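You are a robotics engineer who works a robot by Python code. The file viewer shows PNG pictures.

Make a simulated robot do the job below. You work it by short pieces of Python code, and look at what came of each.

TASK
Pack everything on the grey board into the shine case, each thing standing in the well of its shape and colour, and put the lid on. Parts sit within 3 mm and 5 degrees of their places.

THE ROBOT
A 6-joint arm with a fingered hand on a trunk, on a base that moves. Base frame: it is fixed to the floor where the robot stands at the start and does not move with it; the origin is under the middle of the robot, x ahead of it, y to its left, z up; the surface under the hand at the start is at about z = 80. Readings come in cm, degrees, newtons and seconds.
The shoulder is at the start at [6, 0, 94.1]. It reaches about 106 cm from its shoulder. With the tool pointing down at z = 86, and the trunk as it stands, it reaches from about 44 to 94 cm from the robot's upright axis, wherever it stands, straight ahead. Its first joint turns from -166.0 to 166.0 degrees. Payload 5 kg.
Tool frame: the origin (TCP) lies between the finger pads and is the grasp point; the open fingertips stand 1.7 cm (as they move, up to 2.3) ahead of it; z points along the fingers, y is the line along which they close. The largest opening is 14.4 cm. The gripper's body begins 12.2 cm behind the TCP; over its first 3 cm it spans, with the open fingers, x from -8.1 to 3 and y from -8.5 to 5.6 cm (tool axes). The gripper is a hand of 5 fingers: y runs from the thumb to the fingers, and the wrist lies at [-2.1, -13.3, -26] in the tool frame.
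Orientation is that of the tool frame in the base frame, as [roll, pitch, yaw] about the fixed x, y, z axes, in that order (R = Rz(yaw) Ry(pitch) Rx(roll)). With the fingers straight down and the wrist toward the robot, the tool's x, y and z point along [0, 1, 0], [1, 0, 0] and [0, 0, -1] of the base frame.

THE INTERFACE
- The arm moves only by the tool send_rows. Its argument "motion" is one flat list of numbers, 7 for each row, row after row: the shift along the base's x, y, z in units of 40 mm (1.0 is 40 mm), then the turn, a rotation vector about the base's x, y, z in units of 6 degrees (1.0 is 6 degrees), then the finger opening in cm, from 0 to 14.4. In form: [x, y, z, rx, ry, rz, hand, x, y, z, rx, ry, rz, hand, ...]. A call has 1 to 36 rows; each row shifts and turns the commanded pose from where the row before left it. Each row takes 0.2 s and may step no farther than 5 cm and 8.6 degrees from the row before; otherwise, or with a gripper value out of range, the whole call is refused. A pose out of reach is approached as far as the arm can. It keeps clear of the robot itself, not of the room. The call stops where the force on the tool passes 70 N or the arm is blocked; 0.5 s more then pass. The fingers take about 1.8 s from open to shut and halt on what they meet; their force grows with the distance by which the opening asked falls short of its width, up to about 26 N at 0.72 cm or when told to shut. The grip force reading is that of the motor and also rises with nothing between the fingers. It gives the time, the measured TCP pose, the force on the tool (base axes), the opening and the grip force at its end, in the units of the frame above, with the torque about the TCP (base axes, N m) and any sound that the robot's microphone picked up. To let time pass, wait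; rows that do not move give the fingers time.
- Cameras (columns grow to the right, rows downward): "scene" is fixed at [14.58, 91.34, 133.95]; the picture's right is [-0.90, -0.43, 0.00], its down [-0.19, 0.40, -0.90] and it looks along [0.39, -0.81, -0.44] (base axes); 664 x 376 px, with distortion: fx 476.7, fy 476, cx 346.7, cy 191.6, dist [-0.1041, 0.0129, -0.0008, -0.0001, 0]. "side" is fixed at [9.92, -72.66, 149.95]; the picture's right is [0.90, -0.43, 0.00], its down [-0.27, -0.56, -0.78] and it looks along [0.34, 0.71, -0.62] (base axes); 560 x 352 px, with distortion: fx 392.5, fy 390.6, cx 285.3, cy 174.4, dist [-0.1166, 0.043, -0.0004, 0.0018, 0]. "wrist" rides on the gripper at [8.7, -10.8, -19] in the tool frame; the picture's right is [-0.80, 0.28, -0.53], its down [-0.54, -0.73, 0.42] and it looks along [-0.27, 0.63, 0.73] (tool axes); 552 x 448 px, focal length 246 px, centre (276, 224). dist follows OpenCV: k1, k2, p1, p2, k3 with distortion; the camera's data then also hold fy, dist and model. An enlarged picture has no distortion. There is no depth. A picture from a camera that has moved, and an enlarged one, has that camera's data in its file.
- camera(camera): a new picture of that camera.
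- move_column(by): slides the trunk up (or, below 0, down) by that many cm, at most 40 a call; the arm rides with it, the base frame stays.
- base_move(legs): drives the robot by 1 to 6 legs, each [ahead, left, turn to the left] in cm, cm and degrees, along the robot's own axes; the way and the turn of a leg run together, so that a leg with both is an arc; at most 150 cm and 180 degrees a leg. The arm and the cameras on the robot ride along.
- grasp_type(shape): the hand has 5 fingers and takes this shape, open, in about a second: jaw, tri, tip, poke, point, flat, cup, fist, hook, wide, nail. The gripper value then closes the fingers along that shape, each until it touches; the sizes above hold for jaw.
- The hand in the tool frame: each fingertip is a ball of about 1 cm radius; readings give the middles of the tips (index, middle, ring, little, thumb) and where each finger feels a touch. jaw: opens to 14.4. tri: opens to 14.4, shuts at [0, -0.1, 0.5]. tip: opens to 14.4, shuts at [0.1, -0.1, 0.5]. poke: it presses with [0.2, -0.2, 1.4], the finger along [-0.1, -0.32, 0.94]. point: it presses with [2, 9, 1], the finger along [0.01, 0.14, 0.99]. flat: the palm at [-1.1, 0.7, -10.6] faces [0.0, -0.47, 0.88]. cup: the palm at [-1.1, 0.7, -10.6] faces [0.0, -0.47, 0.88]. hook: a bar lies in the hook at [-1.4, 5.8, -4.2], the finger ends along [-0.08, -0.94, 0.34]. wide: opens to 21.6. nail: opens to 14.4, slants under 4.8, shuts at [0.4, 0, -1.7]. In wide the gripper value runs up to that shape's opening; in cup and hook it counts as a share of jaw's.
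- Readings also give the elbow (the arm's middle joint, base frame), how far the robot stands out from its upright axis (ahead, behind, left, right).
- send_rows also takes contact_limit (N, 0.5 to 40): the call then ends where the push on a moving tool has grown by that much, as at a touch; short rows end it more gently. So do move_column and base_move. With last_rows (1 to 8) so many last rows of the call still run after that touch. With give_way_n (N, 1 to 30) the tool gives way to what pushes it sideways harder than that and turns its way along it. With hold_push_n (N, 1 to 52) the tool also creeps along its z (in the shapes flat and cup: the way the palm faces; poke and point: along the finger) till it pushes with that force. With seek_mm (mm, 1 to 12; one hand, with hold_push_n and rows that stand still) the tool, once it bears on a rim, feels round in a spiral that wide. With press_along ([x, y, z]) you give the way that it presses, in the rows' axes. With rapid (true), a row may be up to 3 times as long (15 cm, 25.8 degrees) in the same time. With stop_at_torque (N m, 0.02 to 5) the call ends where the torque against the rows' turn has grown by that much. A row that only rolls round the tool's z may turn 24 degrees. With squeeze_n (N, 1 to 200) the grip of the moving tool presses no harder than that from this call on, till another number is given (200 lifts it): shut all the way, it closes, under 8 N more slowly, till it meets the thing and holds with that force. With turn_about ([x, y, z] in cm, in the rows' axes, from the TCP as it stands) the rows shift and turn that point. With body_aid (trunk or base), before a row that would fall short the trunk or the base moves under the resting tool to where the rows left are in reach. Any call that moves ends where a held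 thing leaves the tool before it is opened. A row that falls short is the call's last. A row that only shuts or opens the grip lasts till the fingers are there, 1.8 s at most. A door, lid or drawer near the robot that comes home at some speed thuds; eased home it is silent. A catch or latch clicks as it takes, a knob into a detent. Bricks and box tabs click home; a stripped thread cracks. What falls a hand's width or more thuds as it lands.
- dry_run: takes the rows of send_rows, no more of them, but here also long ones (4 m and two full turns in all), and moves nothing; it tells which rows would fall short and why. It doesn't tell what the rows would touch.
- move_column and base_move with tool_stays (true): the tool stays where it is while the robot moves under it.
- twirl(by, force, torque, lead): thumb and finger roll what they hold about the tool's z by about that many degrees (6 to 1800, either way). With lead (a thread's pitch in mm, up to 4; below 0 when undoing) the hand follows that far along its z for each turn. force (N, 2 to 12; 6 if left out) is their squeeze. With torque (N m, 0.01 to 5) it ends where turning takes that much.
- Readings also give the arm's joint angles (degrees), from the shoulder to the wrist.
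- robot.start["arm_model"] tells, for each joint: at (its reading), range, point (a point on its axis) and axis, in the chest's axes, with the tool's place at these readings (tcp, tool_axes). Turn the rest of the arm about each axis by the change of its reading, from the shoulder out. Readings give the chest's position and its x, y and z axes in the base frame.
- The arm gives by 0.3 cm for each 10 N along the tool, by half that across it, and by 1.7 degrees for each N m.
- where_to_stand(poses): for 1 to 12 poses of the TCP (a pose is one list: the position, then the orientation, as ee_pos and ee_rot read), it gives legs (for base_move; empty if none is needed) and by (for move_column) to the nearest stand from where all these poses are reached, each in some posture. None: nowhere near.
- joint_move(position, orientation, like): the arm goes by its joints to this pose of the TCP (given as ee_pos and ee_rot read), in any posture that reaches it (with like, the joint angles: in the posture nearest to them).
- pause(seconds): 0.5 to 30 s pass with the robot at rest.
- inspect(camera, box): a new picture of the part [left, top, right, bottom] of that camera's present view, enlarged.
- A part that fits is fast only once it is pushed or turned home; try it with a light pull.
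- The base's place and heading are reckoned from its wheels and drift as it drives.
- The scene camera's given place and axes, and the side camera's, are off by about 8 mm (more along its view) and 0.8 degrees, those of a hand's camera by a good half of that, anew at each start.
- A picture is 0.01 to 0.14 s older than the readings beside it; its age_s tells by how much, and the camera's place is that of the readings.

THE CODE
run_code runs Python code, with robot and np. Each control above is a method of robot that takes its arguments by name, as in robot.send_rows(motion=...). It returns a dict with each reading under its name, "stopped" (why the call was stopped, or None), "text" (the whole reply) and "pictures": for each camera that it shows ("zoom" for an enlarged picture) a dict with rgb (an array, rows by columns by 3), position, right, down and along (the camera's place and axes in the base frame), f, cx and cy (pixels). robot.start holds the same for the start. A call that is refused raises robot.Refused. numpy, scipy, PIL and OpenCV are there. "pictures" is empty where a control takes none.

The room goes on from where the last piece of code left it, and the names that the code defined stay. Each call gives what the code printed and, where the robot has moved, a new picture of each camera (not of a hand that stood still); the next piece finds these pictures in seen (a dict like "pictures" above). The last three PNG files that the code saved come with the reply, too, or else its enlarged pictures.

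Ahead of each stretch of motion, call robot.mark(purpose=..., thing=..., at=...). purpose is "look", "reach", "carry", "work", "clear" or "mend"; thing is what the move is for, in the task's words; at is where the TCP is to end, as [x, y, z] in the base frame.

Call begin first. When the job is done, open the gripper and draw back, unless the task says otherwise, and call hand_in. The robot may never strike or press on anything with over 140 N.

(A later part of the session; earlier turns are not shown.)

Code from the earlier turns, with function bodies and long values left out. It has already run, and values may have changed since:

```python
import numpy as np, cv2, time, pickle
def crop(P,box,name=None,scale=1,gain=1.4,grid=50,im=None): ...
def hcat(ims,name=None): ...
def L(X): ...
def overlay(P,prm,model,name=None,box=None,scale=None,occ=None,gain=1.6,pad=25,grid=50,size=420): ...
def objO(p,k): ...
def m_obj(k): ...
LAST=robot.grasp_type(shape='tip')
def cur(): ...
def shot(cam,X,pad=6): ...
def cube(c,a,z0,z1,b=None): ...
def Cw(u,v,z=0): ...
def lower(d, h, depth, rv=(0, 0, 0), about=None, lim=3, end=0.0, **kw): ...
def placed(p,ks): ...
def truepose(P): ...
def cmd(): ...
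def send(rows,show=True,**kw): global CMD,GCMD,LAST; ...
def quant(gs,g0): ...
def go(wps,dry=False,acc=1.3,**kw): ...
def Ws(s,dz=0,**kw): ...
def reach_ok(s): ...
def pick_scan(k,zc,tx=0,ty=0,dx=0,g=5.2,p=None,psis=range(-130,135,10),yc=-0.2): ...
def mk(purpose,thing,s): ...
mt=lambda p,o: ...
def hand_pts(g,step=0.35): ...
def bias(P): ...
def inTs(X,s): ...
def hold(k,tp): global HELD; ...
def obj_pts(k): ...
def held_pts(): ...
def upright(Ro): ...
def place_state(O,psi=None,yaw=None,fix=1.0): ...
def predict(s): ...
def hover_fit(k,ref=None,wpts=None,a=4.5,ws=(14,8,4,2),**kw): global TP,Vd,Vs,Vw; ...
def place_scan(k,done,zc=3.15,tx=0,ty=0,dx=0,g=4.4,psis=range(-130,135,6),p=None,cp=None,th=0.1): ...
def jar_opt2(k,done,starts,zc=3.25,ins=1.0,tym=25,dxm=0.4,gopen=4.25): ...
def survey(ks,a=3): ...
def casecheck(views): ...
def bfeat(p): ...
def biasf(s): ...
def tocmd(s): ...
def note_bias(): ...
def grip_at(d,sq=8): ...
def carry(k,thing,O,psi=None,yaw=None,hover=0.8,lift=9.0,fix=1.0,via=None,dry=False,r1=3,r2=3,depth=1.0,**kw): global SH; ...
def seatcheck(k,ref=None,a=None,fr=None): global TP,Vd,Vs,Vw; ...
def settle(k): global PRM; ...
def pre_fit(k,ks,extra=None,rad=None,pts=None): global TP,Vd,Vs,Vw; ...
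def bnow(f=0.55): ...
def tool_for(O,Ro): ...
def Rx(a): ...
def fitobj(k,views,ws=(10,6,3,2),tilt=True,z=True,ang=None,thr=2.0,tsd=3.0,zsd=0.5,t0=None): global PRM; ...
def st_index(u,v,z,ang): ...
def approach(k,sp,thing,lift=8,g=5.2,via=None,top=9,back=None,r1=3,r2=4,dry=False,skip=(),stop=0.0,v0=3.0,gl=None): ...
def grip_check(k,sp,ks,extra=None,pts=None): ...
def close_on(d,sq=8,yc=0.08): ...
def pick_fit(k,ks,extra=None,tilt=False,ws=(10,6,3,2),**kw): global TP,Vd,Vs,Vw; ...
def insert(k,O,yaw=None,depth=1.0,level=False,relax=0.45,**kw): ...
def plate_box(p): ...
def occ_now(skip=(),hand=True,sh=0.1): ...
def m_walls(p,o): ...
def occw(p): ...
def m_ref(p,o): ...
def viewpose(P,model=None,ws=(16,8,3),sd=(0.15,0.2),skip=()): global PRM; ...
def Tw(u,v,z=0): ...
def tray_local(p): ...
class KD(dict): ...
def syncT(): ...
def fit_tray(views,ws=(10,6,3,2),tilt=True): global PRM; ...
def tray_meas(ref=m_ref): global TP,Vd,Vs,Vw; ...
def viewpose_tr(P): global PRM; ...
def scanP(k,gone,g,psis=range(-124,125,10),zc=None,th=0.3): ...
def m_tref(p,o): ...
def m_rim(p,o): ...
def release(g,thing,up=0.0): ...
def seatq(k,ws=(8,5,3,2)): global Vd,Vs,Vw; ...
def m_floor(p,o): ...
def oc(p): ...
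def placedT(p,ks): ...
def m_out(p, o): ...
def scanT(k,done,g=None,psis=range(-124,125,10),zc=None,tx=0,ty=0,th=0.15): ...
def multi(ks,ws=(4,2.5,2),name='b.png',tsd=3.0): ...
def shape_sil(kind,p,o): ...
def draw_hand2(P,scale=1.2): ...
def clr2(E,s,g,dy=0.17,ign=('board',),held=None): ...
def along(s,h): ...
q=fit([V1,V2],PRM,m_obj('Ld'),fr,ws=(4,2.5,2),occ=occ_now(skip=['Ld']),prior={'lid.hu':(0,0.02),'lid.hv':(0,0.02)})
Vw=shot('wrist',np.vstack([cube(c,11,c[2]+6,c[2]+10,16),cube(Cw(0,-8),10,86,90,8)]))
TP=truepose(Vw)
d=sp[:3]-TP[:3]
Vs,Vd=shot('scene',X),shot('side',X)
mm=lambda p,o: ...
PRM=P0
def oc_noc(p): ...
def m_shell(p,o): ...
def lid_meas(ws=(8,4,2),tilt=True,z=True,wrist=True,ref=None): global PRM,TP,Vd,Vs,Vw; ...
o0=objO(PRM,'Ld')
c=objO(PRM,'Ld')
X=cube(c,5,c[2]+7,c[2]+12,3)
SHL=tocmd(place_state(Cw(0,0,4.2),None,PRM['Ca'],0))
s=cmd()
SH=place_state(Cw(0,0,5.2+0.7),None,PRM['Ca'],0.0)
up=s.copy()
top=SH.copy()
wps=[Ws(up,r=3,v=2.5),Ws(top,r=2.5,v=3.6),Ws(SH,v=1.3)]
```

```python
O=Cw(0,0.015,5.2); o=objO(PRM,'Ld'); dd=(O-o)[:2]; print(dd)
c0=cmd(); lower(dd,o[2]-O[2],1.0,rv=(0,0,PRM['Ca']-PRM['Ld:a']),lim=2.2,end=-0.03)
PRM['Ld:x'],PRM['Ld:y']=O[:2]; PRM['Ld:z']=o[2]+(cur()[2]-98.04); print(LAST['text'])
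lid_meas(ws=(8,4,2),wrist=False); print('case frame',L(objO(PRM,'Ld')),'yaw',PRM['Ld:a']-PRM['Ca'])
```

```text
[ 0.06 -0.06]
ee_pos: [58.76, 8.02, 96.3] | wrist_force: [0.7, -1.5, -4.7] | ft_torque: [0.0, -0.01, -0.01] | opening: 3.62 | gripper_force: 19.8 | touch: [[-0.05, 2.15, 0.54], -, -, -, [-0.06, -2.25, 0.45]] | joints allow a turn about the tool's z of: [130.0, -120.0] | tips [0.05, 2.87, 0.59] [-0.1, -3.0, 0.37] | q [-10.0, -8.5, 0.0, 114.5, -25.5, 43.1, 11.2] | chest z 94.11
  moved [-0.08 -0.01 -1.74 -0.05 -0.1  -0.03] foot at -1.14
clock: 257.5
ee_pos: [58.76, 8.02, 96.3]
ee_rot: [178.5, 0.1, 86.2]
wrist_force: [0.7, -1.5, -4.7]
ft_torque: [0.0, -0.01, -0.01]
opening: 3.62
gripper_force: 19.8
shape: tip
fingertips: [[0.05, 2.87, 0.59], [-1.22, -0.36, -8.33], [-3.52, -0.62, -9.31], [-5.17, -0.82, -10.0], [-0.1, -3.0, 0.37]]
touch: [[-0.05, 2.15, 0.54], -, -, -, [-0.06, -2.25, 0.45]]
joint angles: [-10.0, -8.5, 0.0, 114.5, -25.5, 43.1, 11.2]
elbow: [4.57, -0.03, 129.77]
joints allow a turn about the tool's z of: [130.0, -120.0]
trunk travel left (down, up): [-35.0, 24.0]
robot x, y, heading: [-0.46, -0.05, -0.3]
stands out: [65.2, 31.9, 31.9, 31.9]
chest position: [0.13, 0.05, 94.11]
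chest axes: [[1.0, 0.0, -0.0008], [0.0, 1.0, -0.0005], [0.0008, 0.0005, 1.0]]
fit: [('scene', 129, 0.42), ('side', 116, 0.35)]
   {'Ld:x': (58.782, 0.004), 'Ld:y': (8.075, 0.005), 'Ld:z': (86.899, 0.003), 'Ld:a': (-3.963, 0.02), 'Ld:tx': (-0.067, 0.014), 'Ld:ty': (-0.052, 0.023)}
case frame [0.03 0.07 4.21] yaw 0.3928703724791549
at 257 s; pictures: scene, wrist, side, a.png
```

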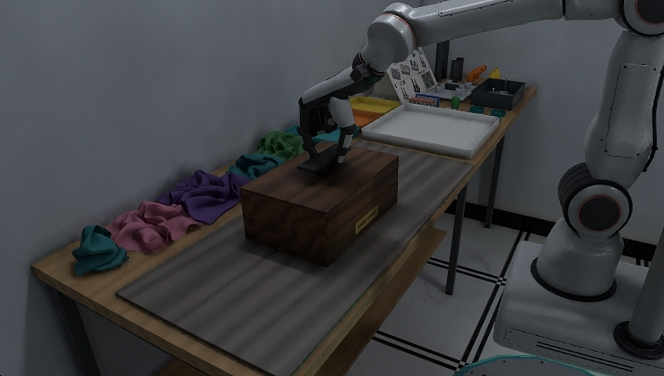

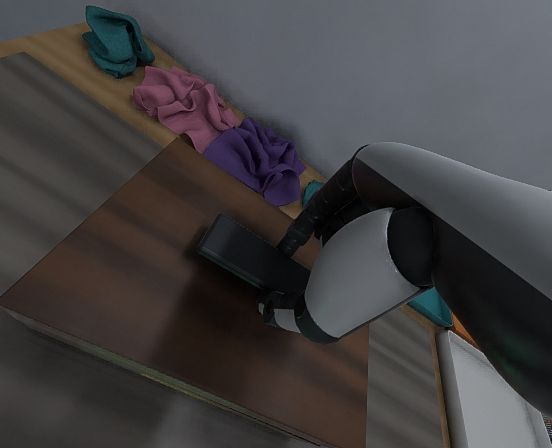

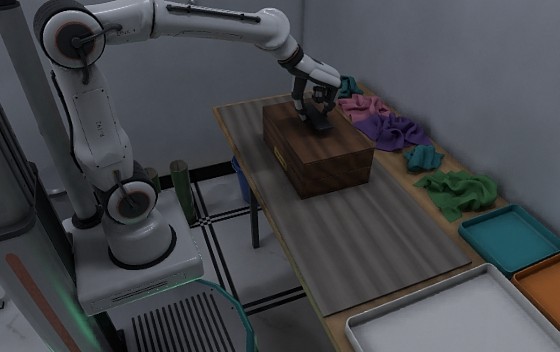

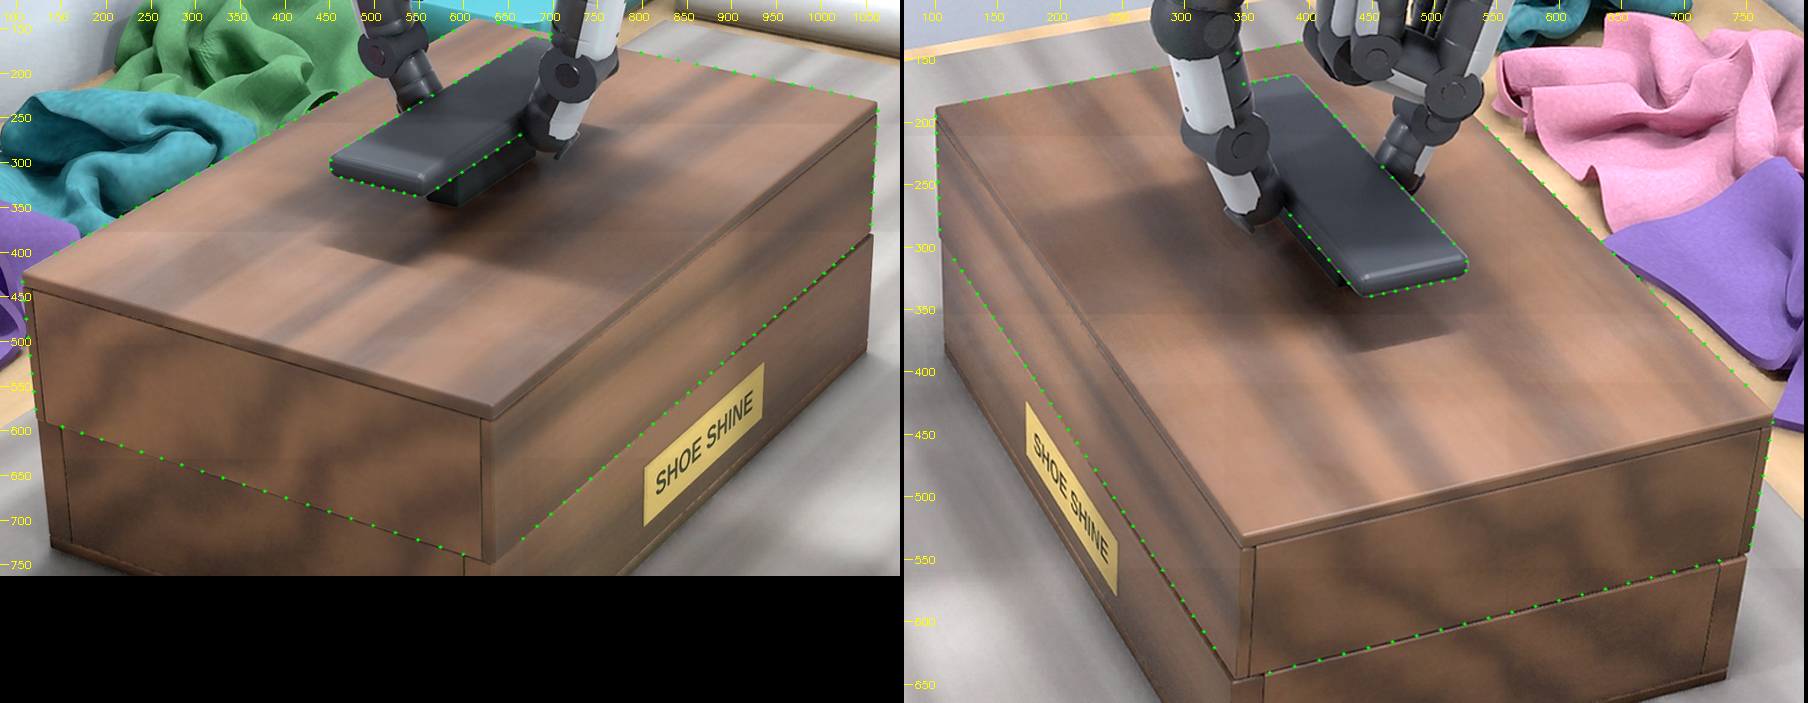

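```python
mk('work','lid',cmd()-[0,0,0.4,0,0,0])
send([[0,0,-0.025,0,0,0,0]]*6,contact_limit=17); print(LAST['text'])
lid_meas(ws=(5,3,2),wrist=False); print('case frame',L(objO(PRM,'Ld')),'yaw',PRM['Ld:a']-PRM['Ca'])
```

```text
ee_pos: [58.86, 8.08, 96.28] | wrist_force: [-0.3, -1.2, 5.1] | ft_torque: [-0.04, 0.02, -0.02] | opening: 3.67 | gripper_force: 20.0 | touch: [[-0.03, 2.25, 0.63], -, -, -, [-0.08, -2.17, 0.4]] | joints allow a turn about the tool's z of: [140.0, -120.0] | tips [0.05, 2.87, 0.59] [-0.1, -3.0, 0.37] | q [-10.0, -8.5, 0.0, 114.8, -25.5, 42.7, 11.4] | chest z 94.12
clock: 258.9
ee_pos: [58.86, 8.08, 96.28]
ee_rot: [178.4, 0.0, 86.1]
wrist_force: [-0.3, -1.2, 5.1]
ft_torque: [-0.04, 0.02, -0.02]
opening: 3.67
gripper_force: 20.0
shape: tip
fingertips: [[0.05, 2.87, 0.59], [-1.22, -0.36, -8.33], [-3.52, -0.62, -9.31], [-5.17, -0.82, -10.0], [-0.1, -3.0, 0.37]]
touch: [[-0.03, 2.25, 0.63], -, -, -, [-0.08, -2.17, 0.4]]
joint angles: [-10.0, -8.5, 0.0, 114.8, -25.5, 42.7, 11.4]
elbow: [4.57, -0.03, 129.77]
joints allow a turn about the tool's z of: [140.0, -120.0]
trunk travel left (down, up): [-35.0, 24.0]
robot x, y, heading: [-0.46, -0.05, -0.3]
stands out: [65.2, 31.9, 31.9, 31.9]
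chest position: [0.09, 0.05, 94.12]
chest axes: [[1.0, 0.0, -0.0004], [0.0, 1.0, -0.0005], [0.0004, 0.0005, 1.0]]
fit: [('scene', 106, 0.35), ('side', 98, 0.39)]
   {'Ld:x': (58.767, 0.004), 'Ld:y': (8.086, 0.005), 'Ld:z': (86.866, 0.003), 'Ld:a': (-3.95, 0.023), 'Ld:tx': (0.012, 0.014), 'Ld:ty': (-0.136, 0.025)}
case frame [0.02 0.08 4.17] yaw 0.4055658361444925
at 259 s; pictures: scene, wrist, side, a.png
```

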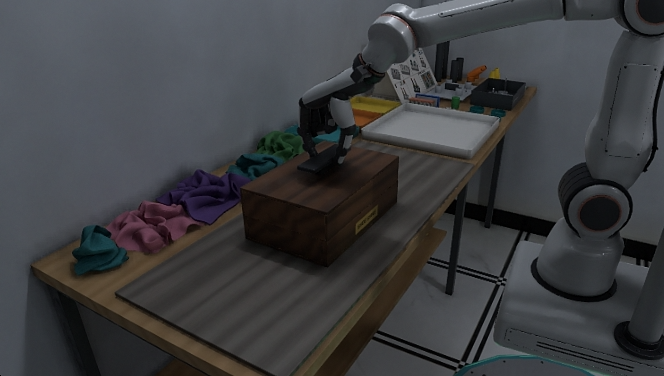

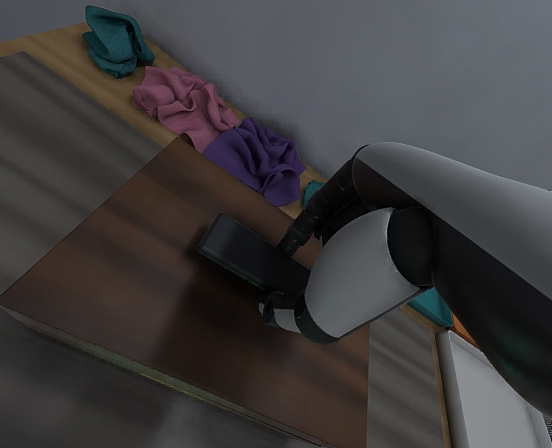

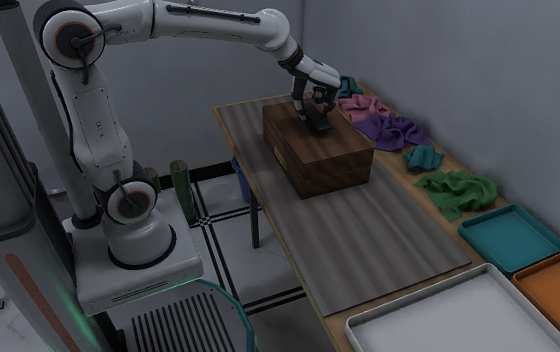

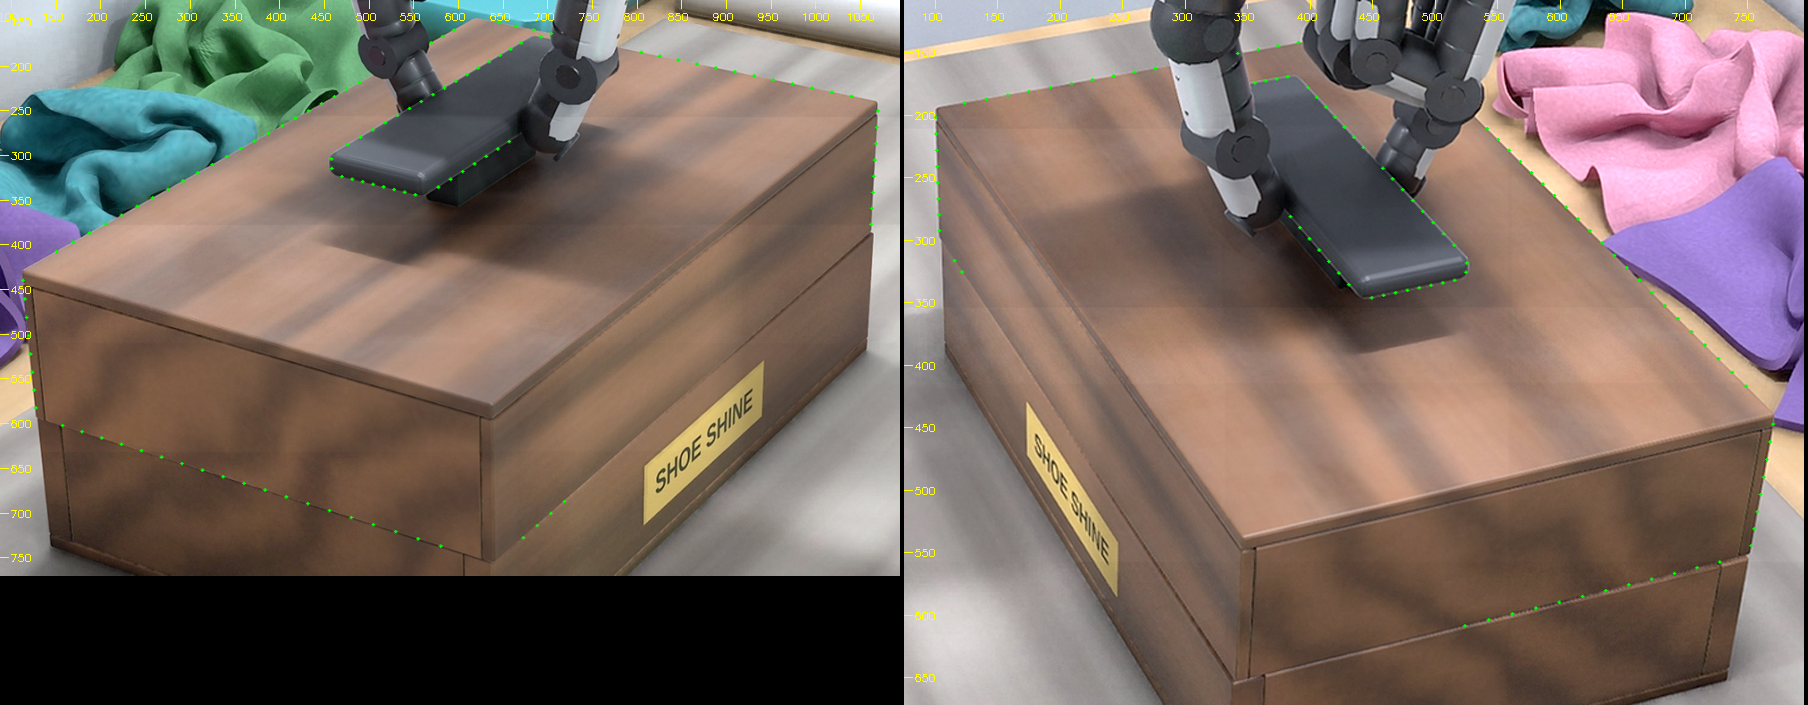

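```python
s=cmd(); endp=s+np.array([-4,0,15,0,0,0])
robot.mark(purpose='clear',thing='lid',at=[float(round(x,2)) for x in endp[:3]])
send([[0,0,0.07,0,0,0,0],[0,0,0,0,0,0,6.2]],squeeze_n=20)
if LAST['opening']>5.3:
    s=cmd(); go([Ws(s,5,r=2.5,v=2.5,g=7.0),Ws(endp,v=3.5,g=8.0)])
    lid_meas(ws=(5,3,2),wrist=False); print('case frame',L(objO(PRM,'Ld')),'yaw',PRM['Ld:a']-PRM['Ca'])
```

```text
ee_pos: [58.74, 8.02, 96.12] | wrist_force: [-0.6, -0.6, 0.6] | ft_torque: [-0.01, 0.01, -0.01] | opening: 6.07 | gripper_force: 0.0 | joints allow a turn about the tool's z of: [130.0, -120.0] | tips [-0.02, 4.02, 0.58] [0.01, -4.19, 0.38] | q [-10.0, -8.4, 0.0, 114.9, -25.4, 42.6, 11.4] | chest z 94.11
ee_pos: [54.71, 8.02, 110.7] | wrist_force: [-0.4, -0.2, 0.1] | ft_torque: [0.0, -0.01, -0.03] | opening: 7.88 | gripper_force: 0.1 | joints allow a turn about the tool's z of: [100.0, -120.0] | tips [0.02, 4.96, 0.6] [-0.01, -5.09, 0.42] | q [-11.1, -15.0, 0.0, 100.5, -29.4, 67.3, -0.7] | chest z 94.1
  rows 8 cmd [ 54.81   7.93 110.52  -4.27  -1.5    0.  ] read-cmd [-0.1   0.09  0.18  0.41  0.   -0.05]
fit: [('scene', 127, 0.4), ('side', 141, 0.36)]
   {'Ld:x': (58.767, 0.004), 'Ld:y': (8.084, 0.004), 'Ld:z': (86.87, 0.003), 'Ld:a': (-3.949, 0.021), 'Ld:tx': (-0.005, 0.013), 'Ld:ty': (-0.12, 0.022)}
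case frame [0.02 0.08 4.18] yaw 0.40673120309578215
at 263 s; pictures: scene, wrist, side, a.png
```

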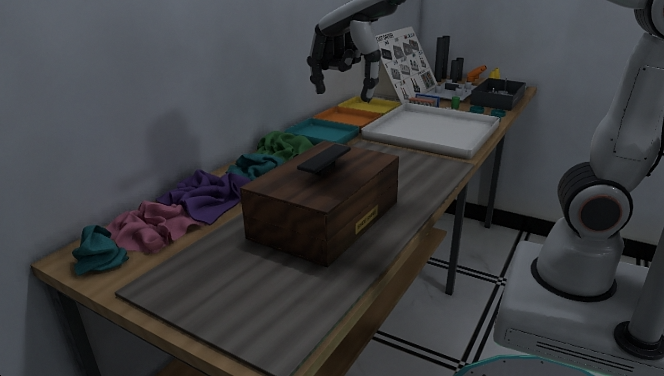

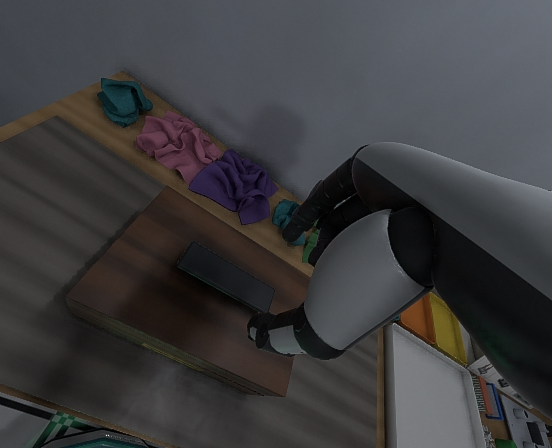

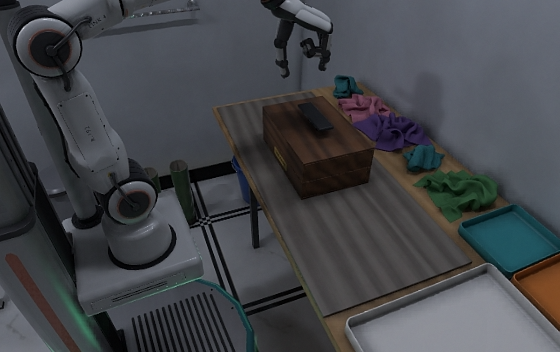

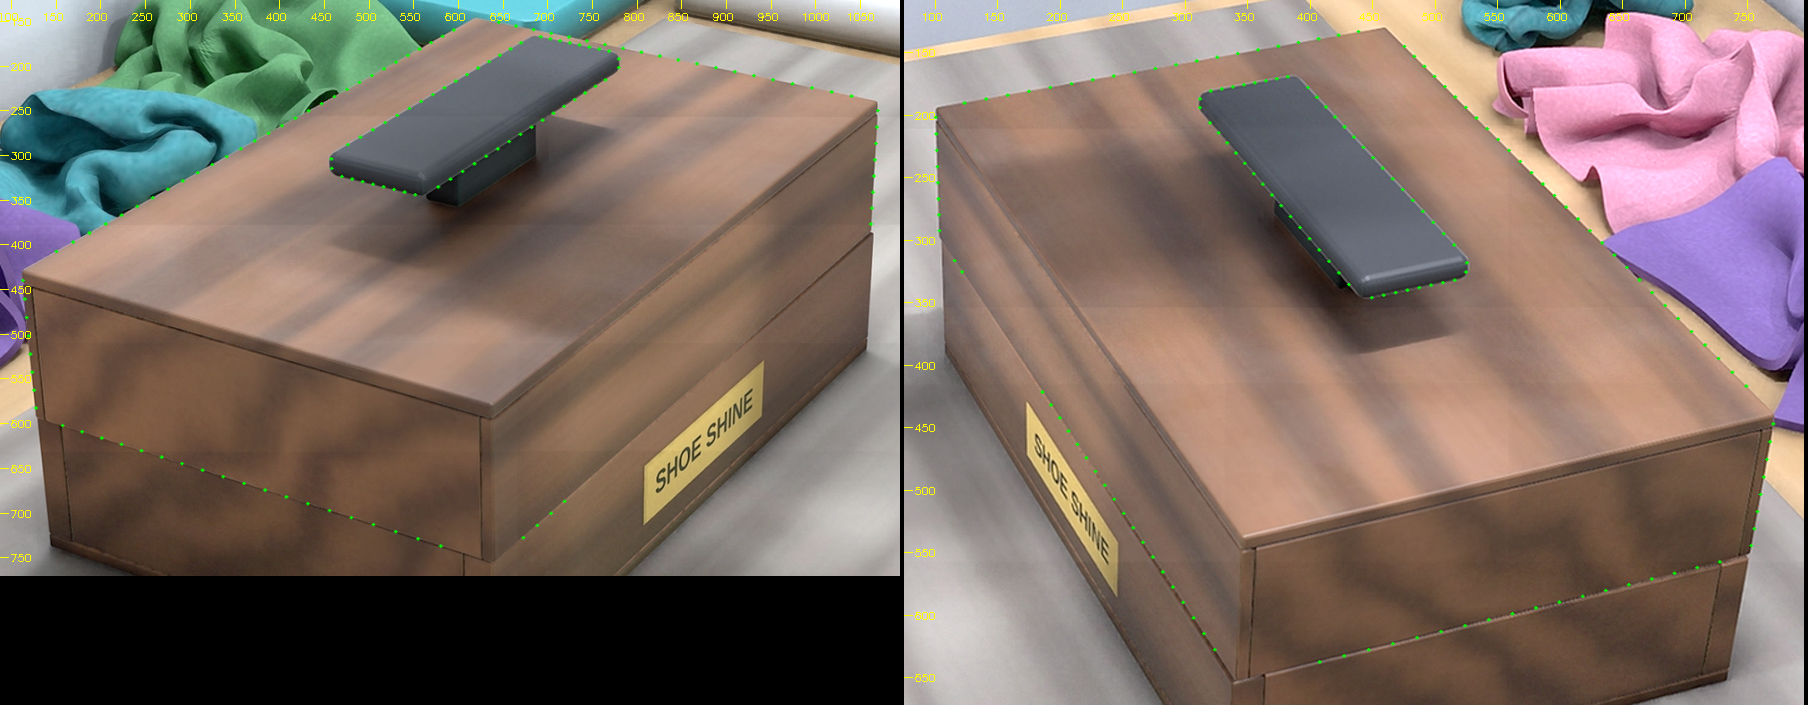

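Request:
hand_in()

```text
Handed in.
```

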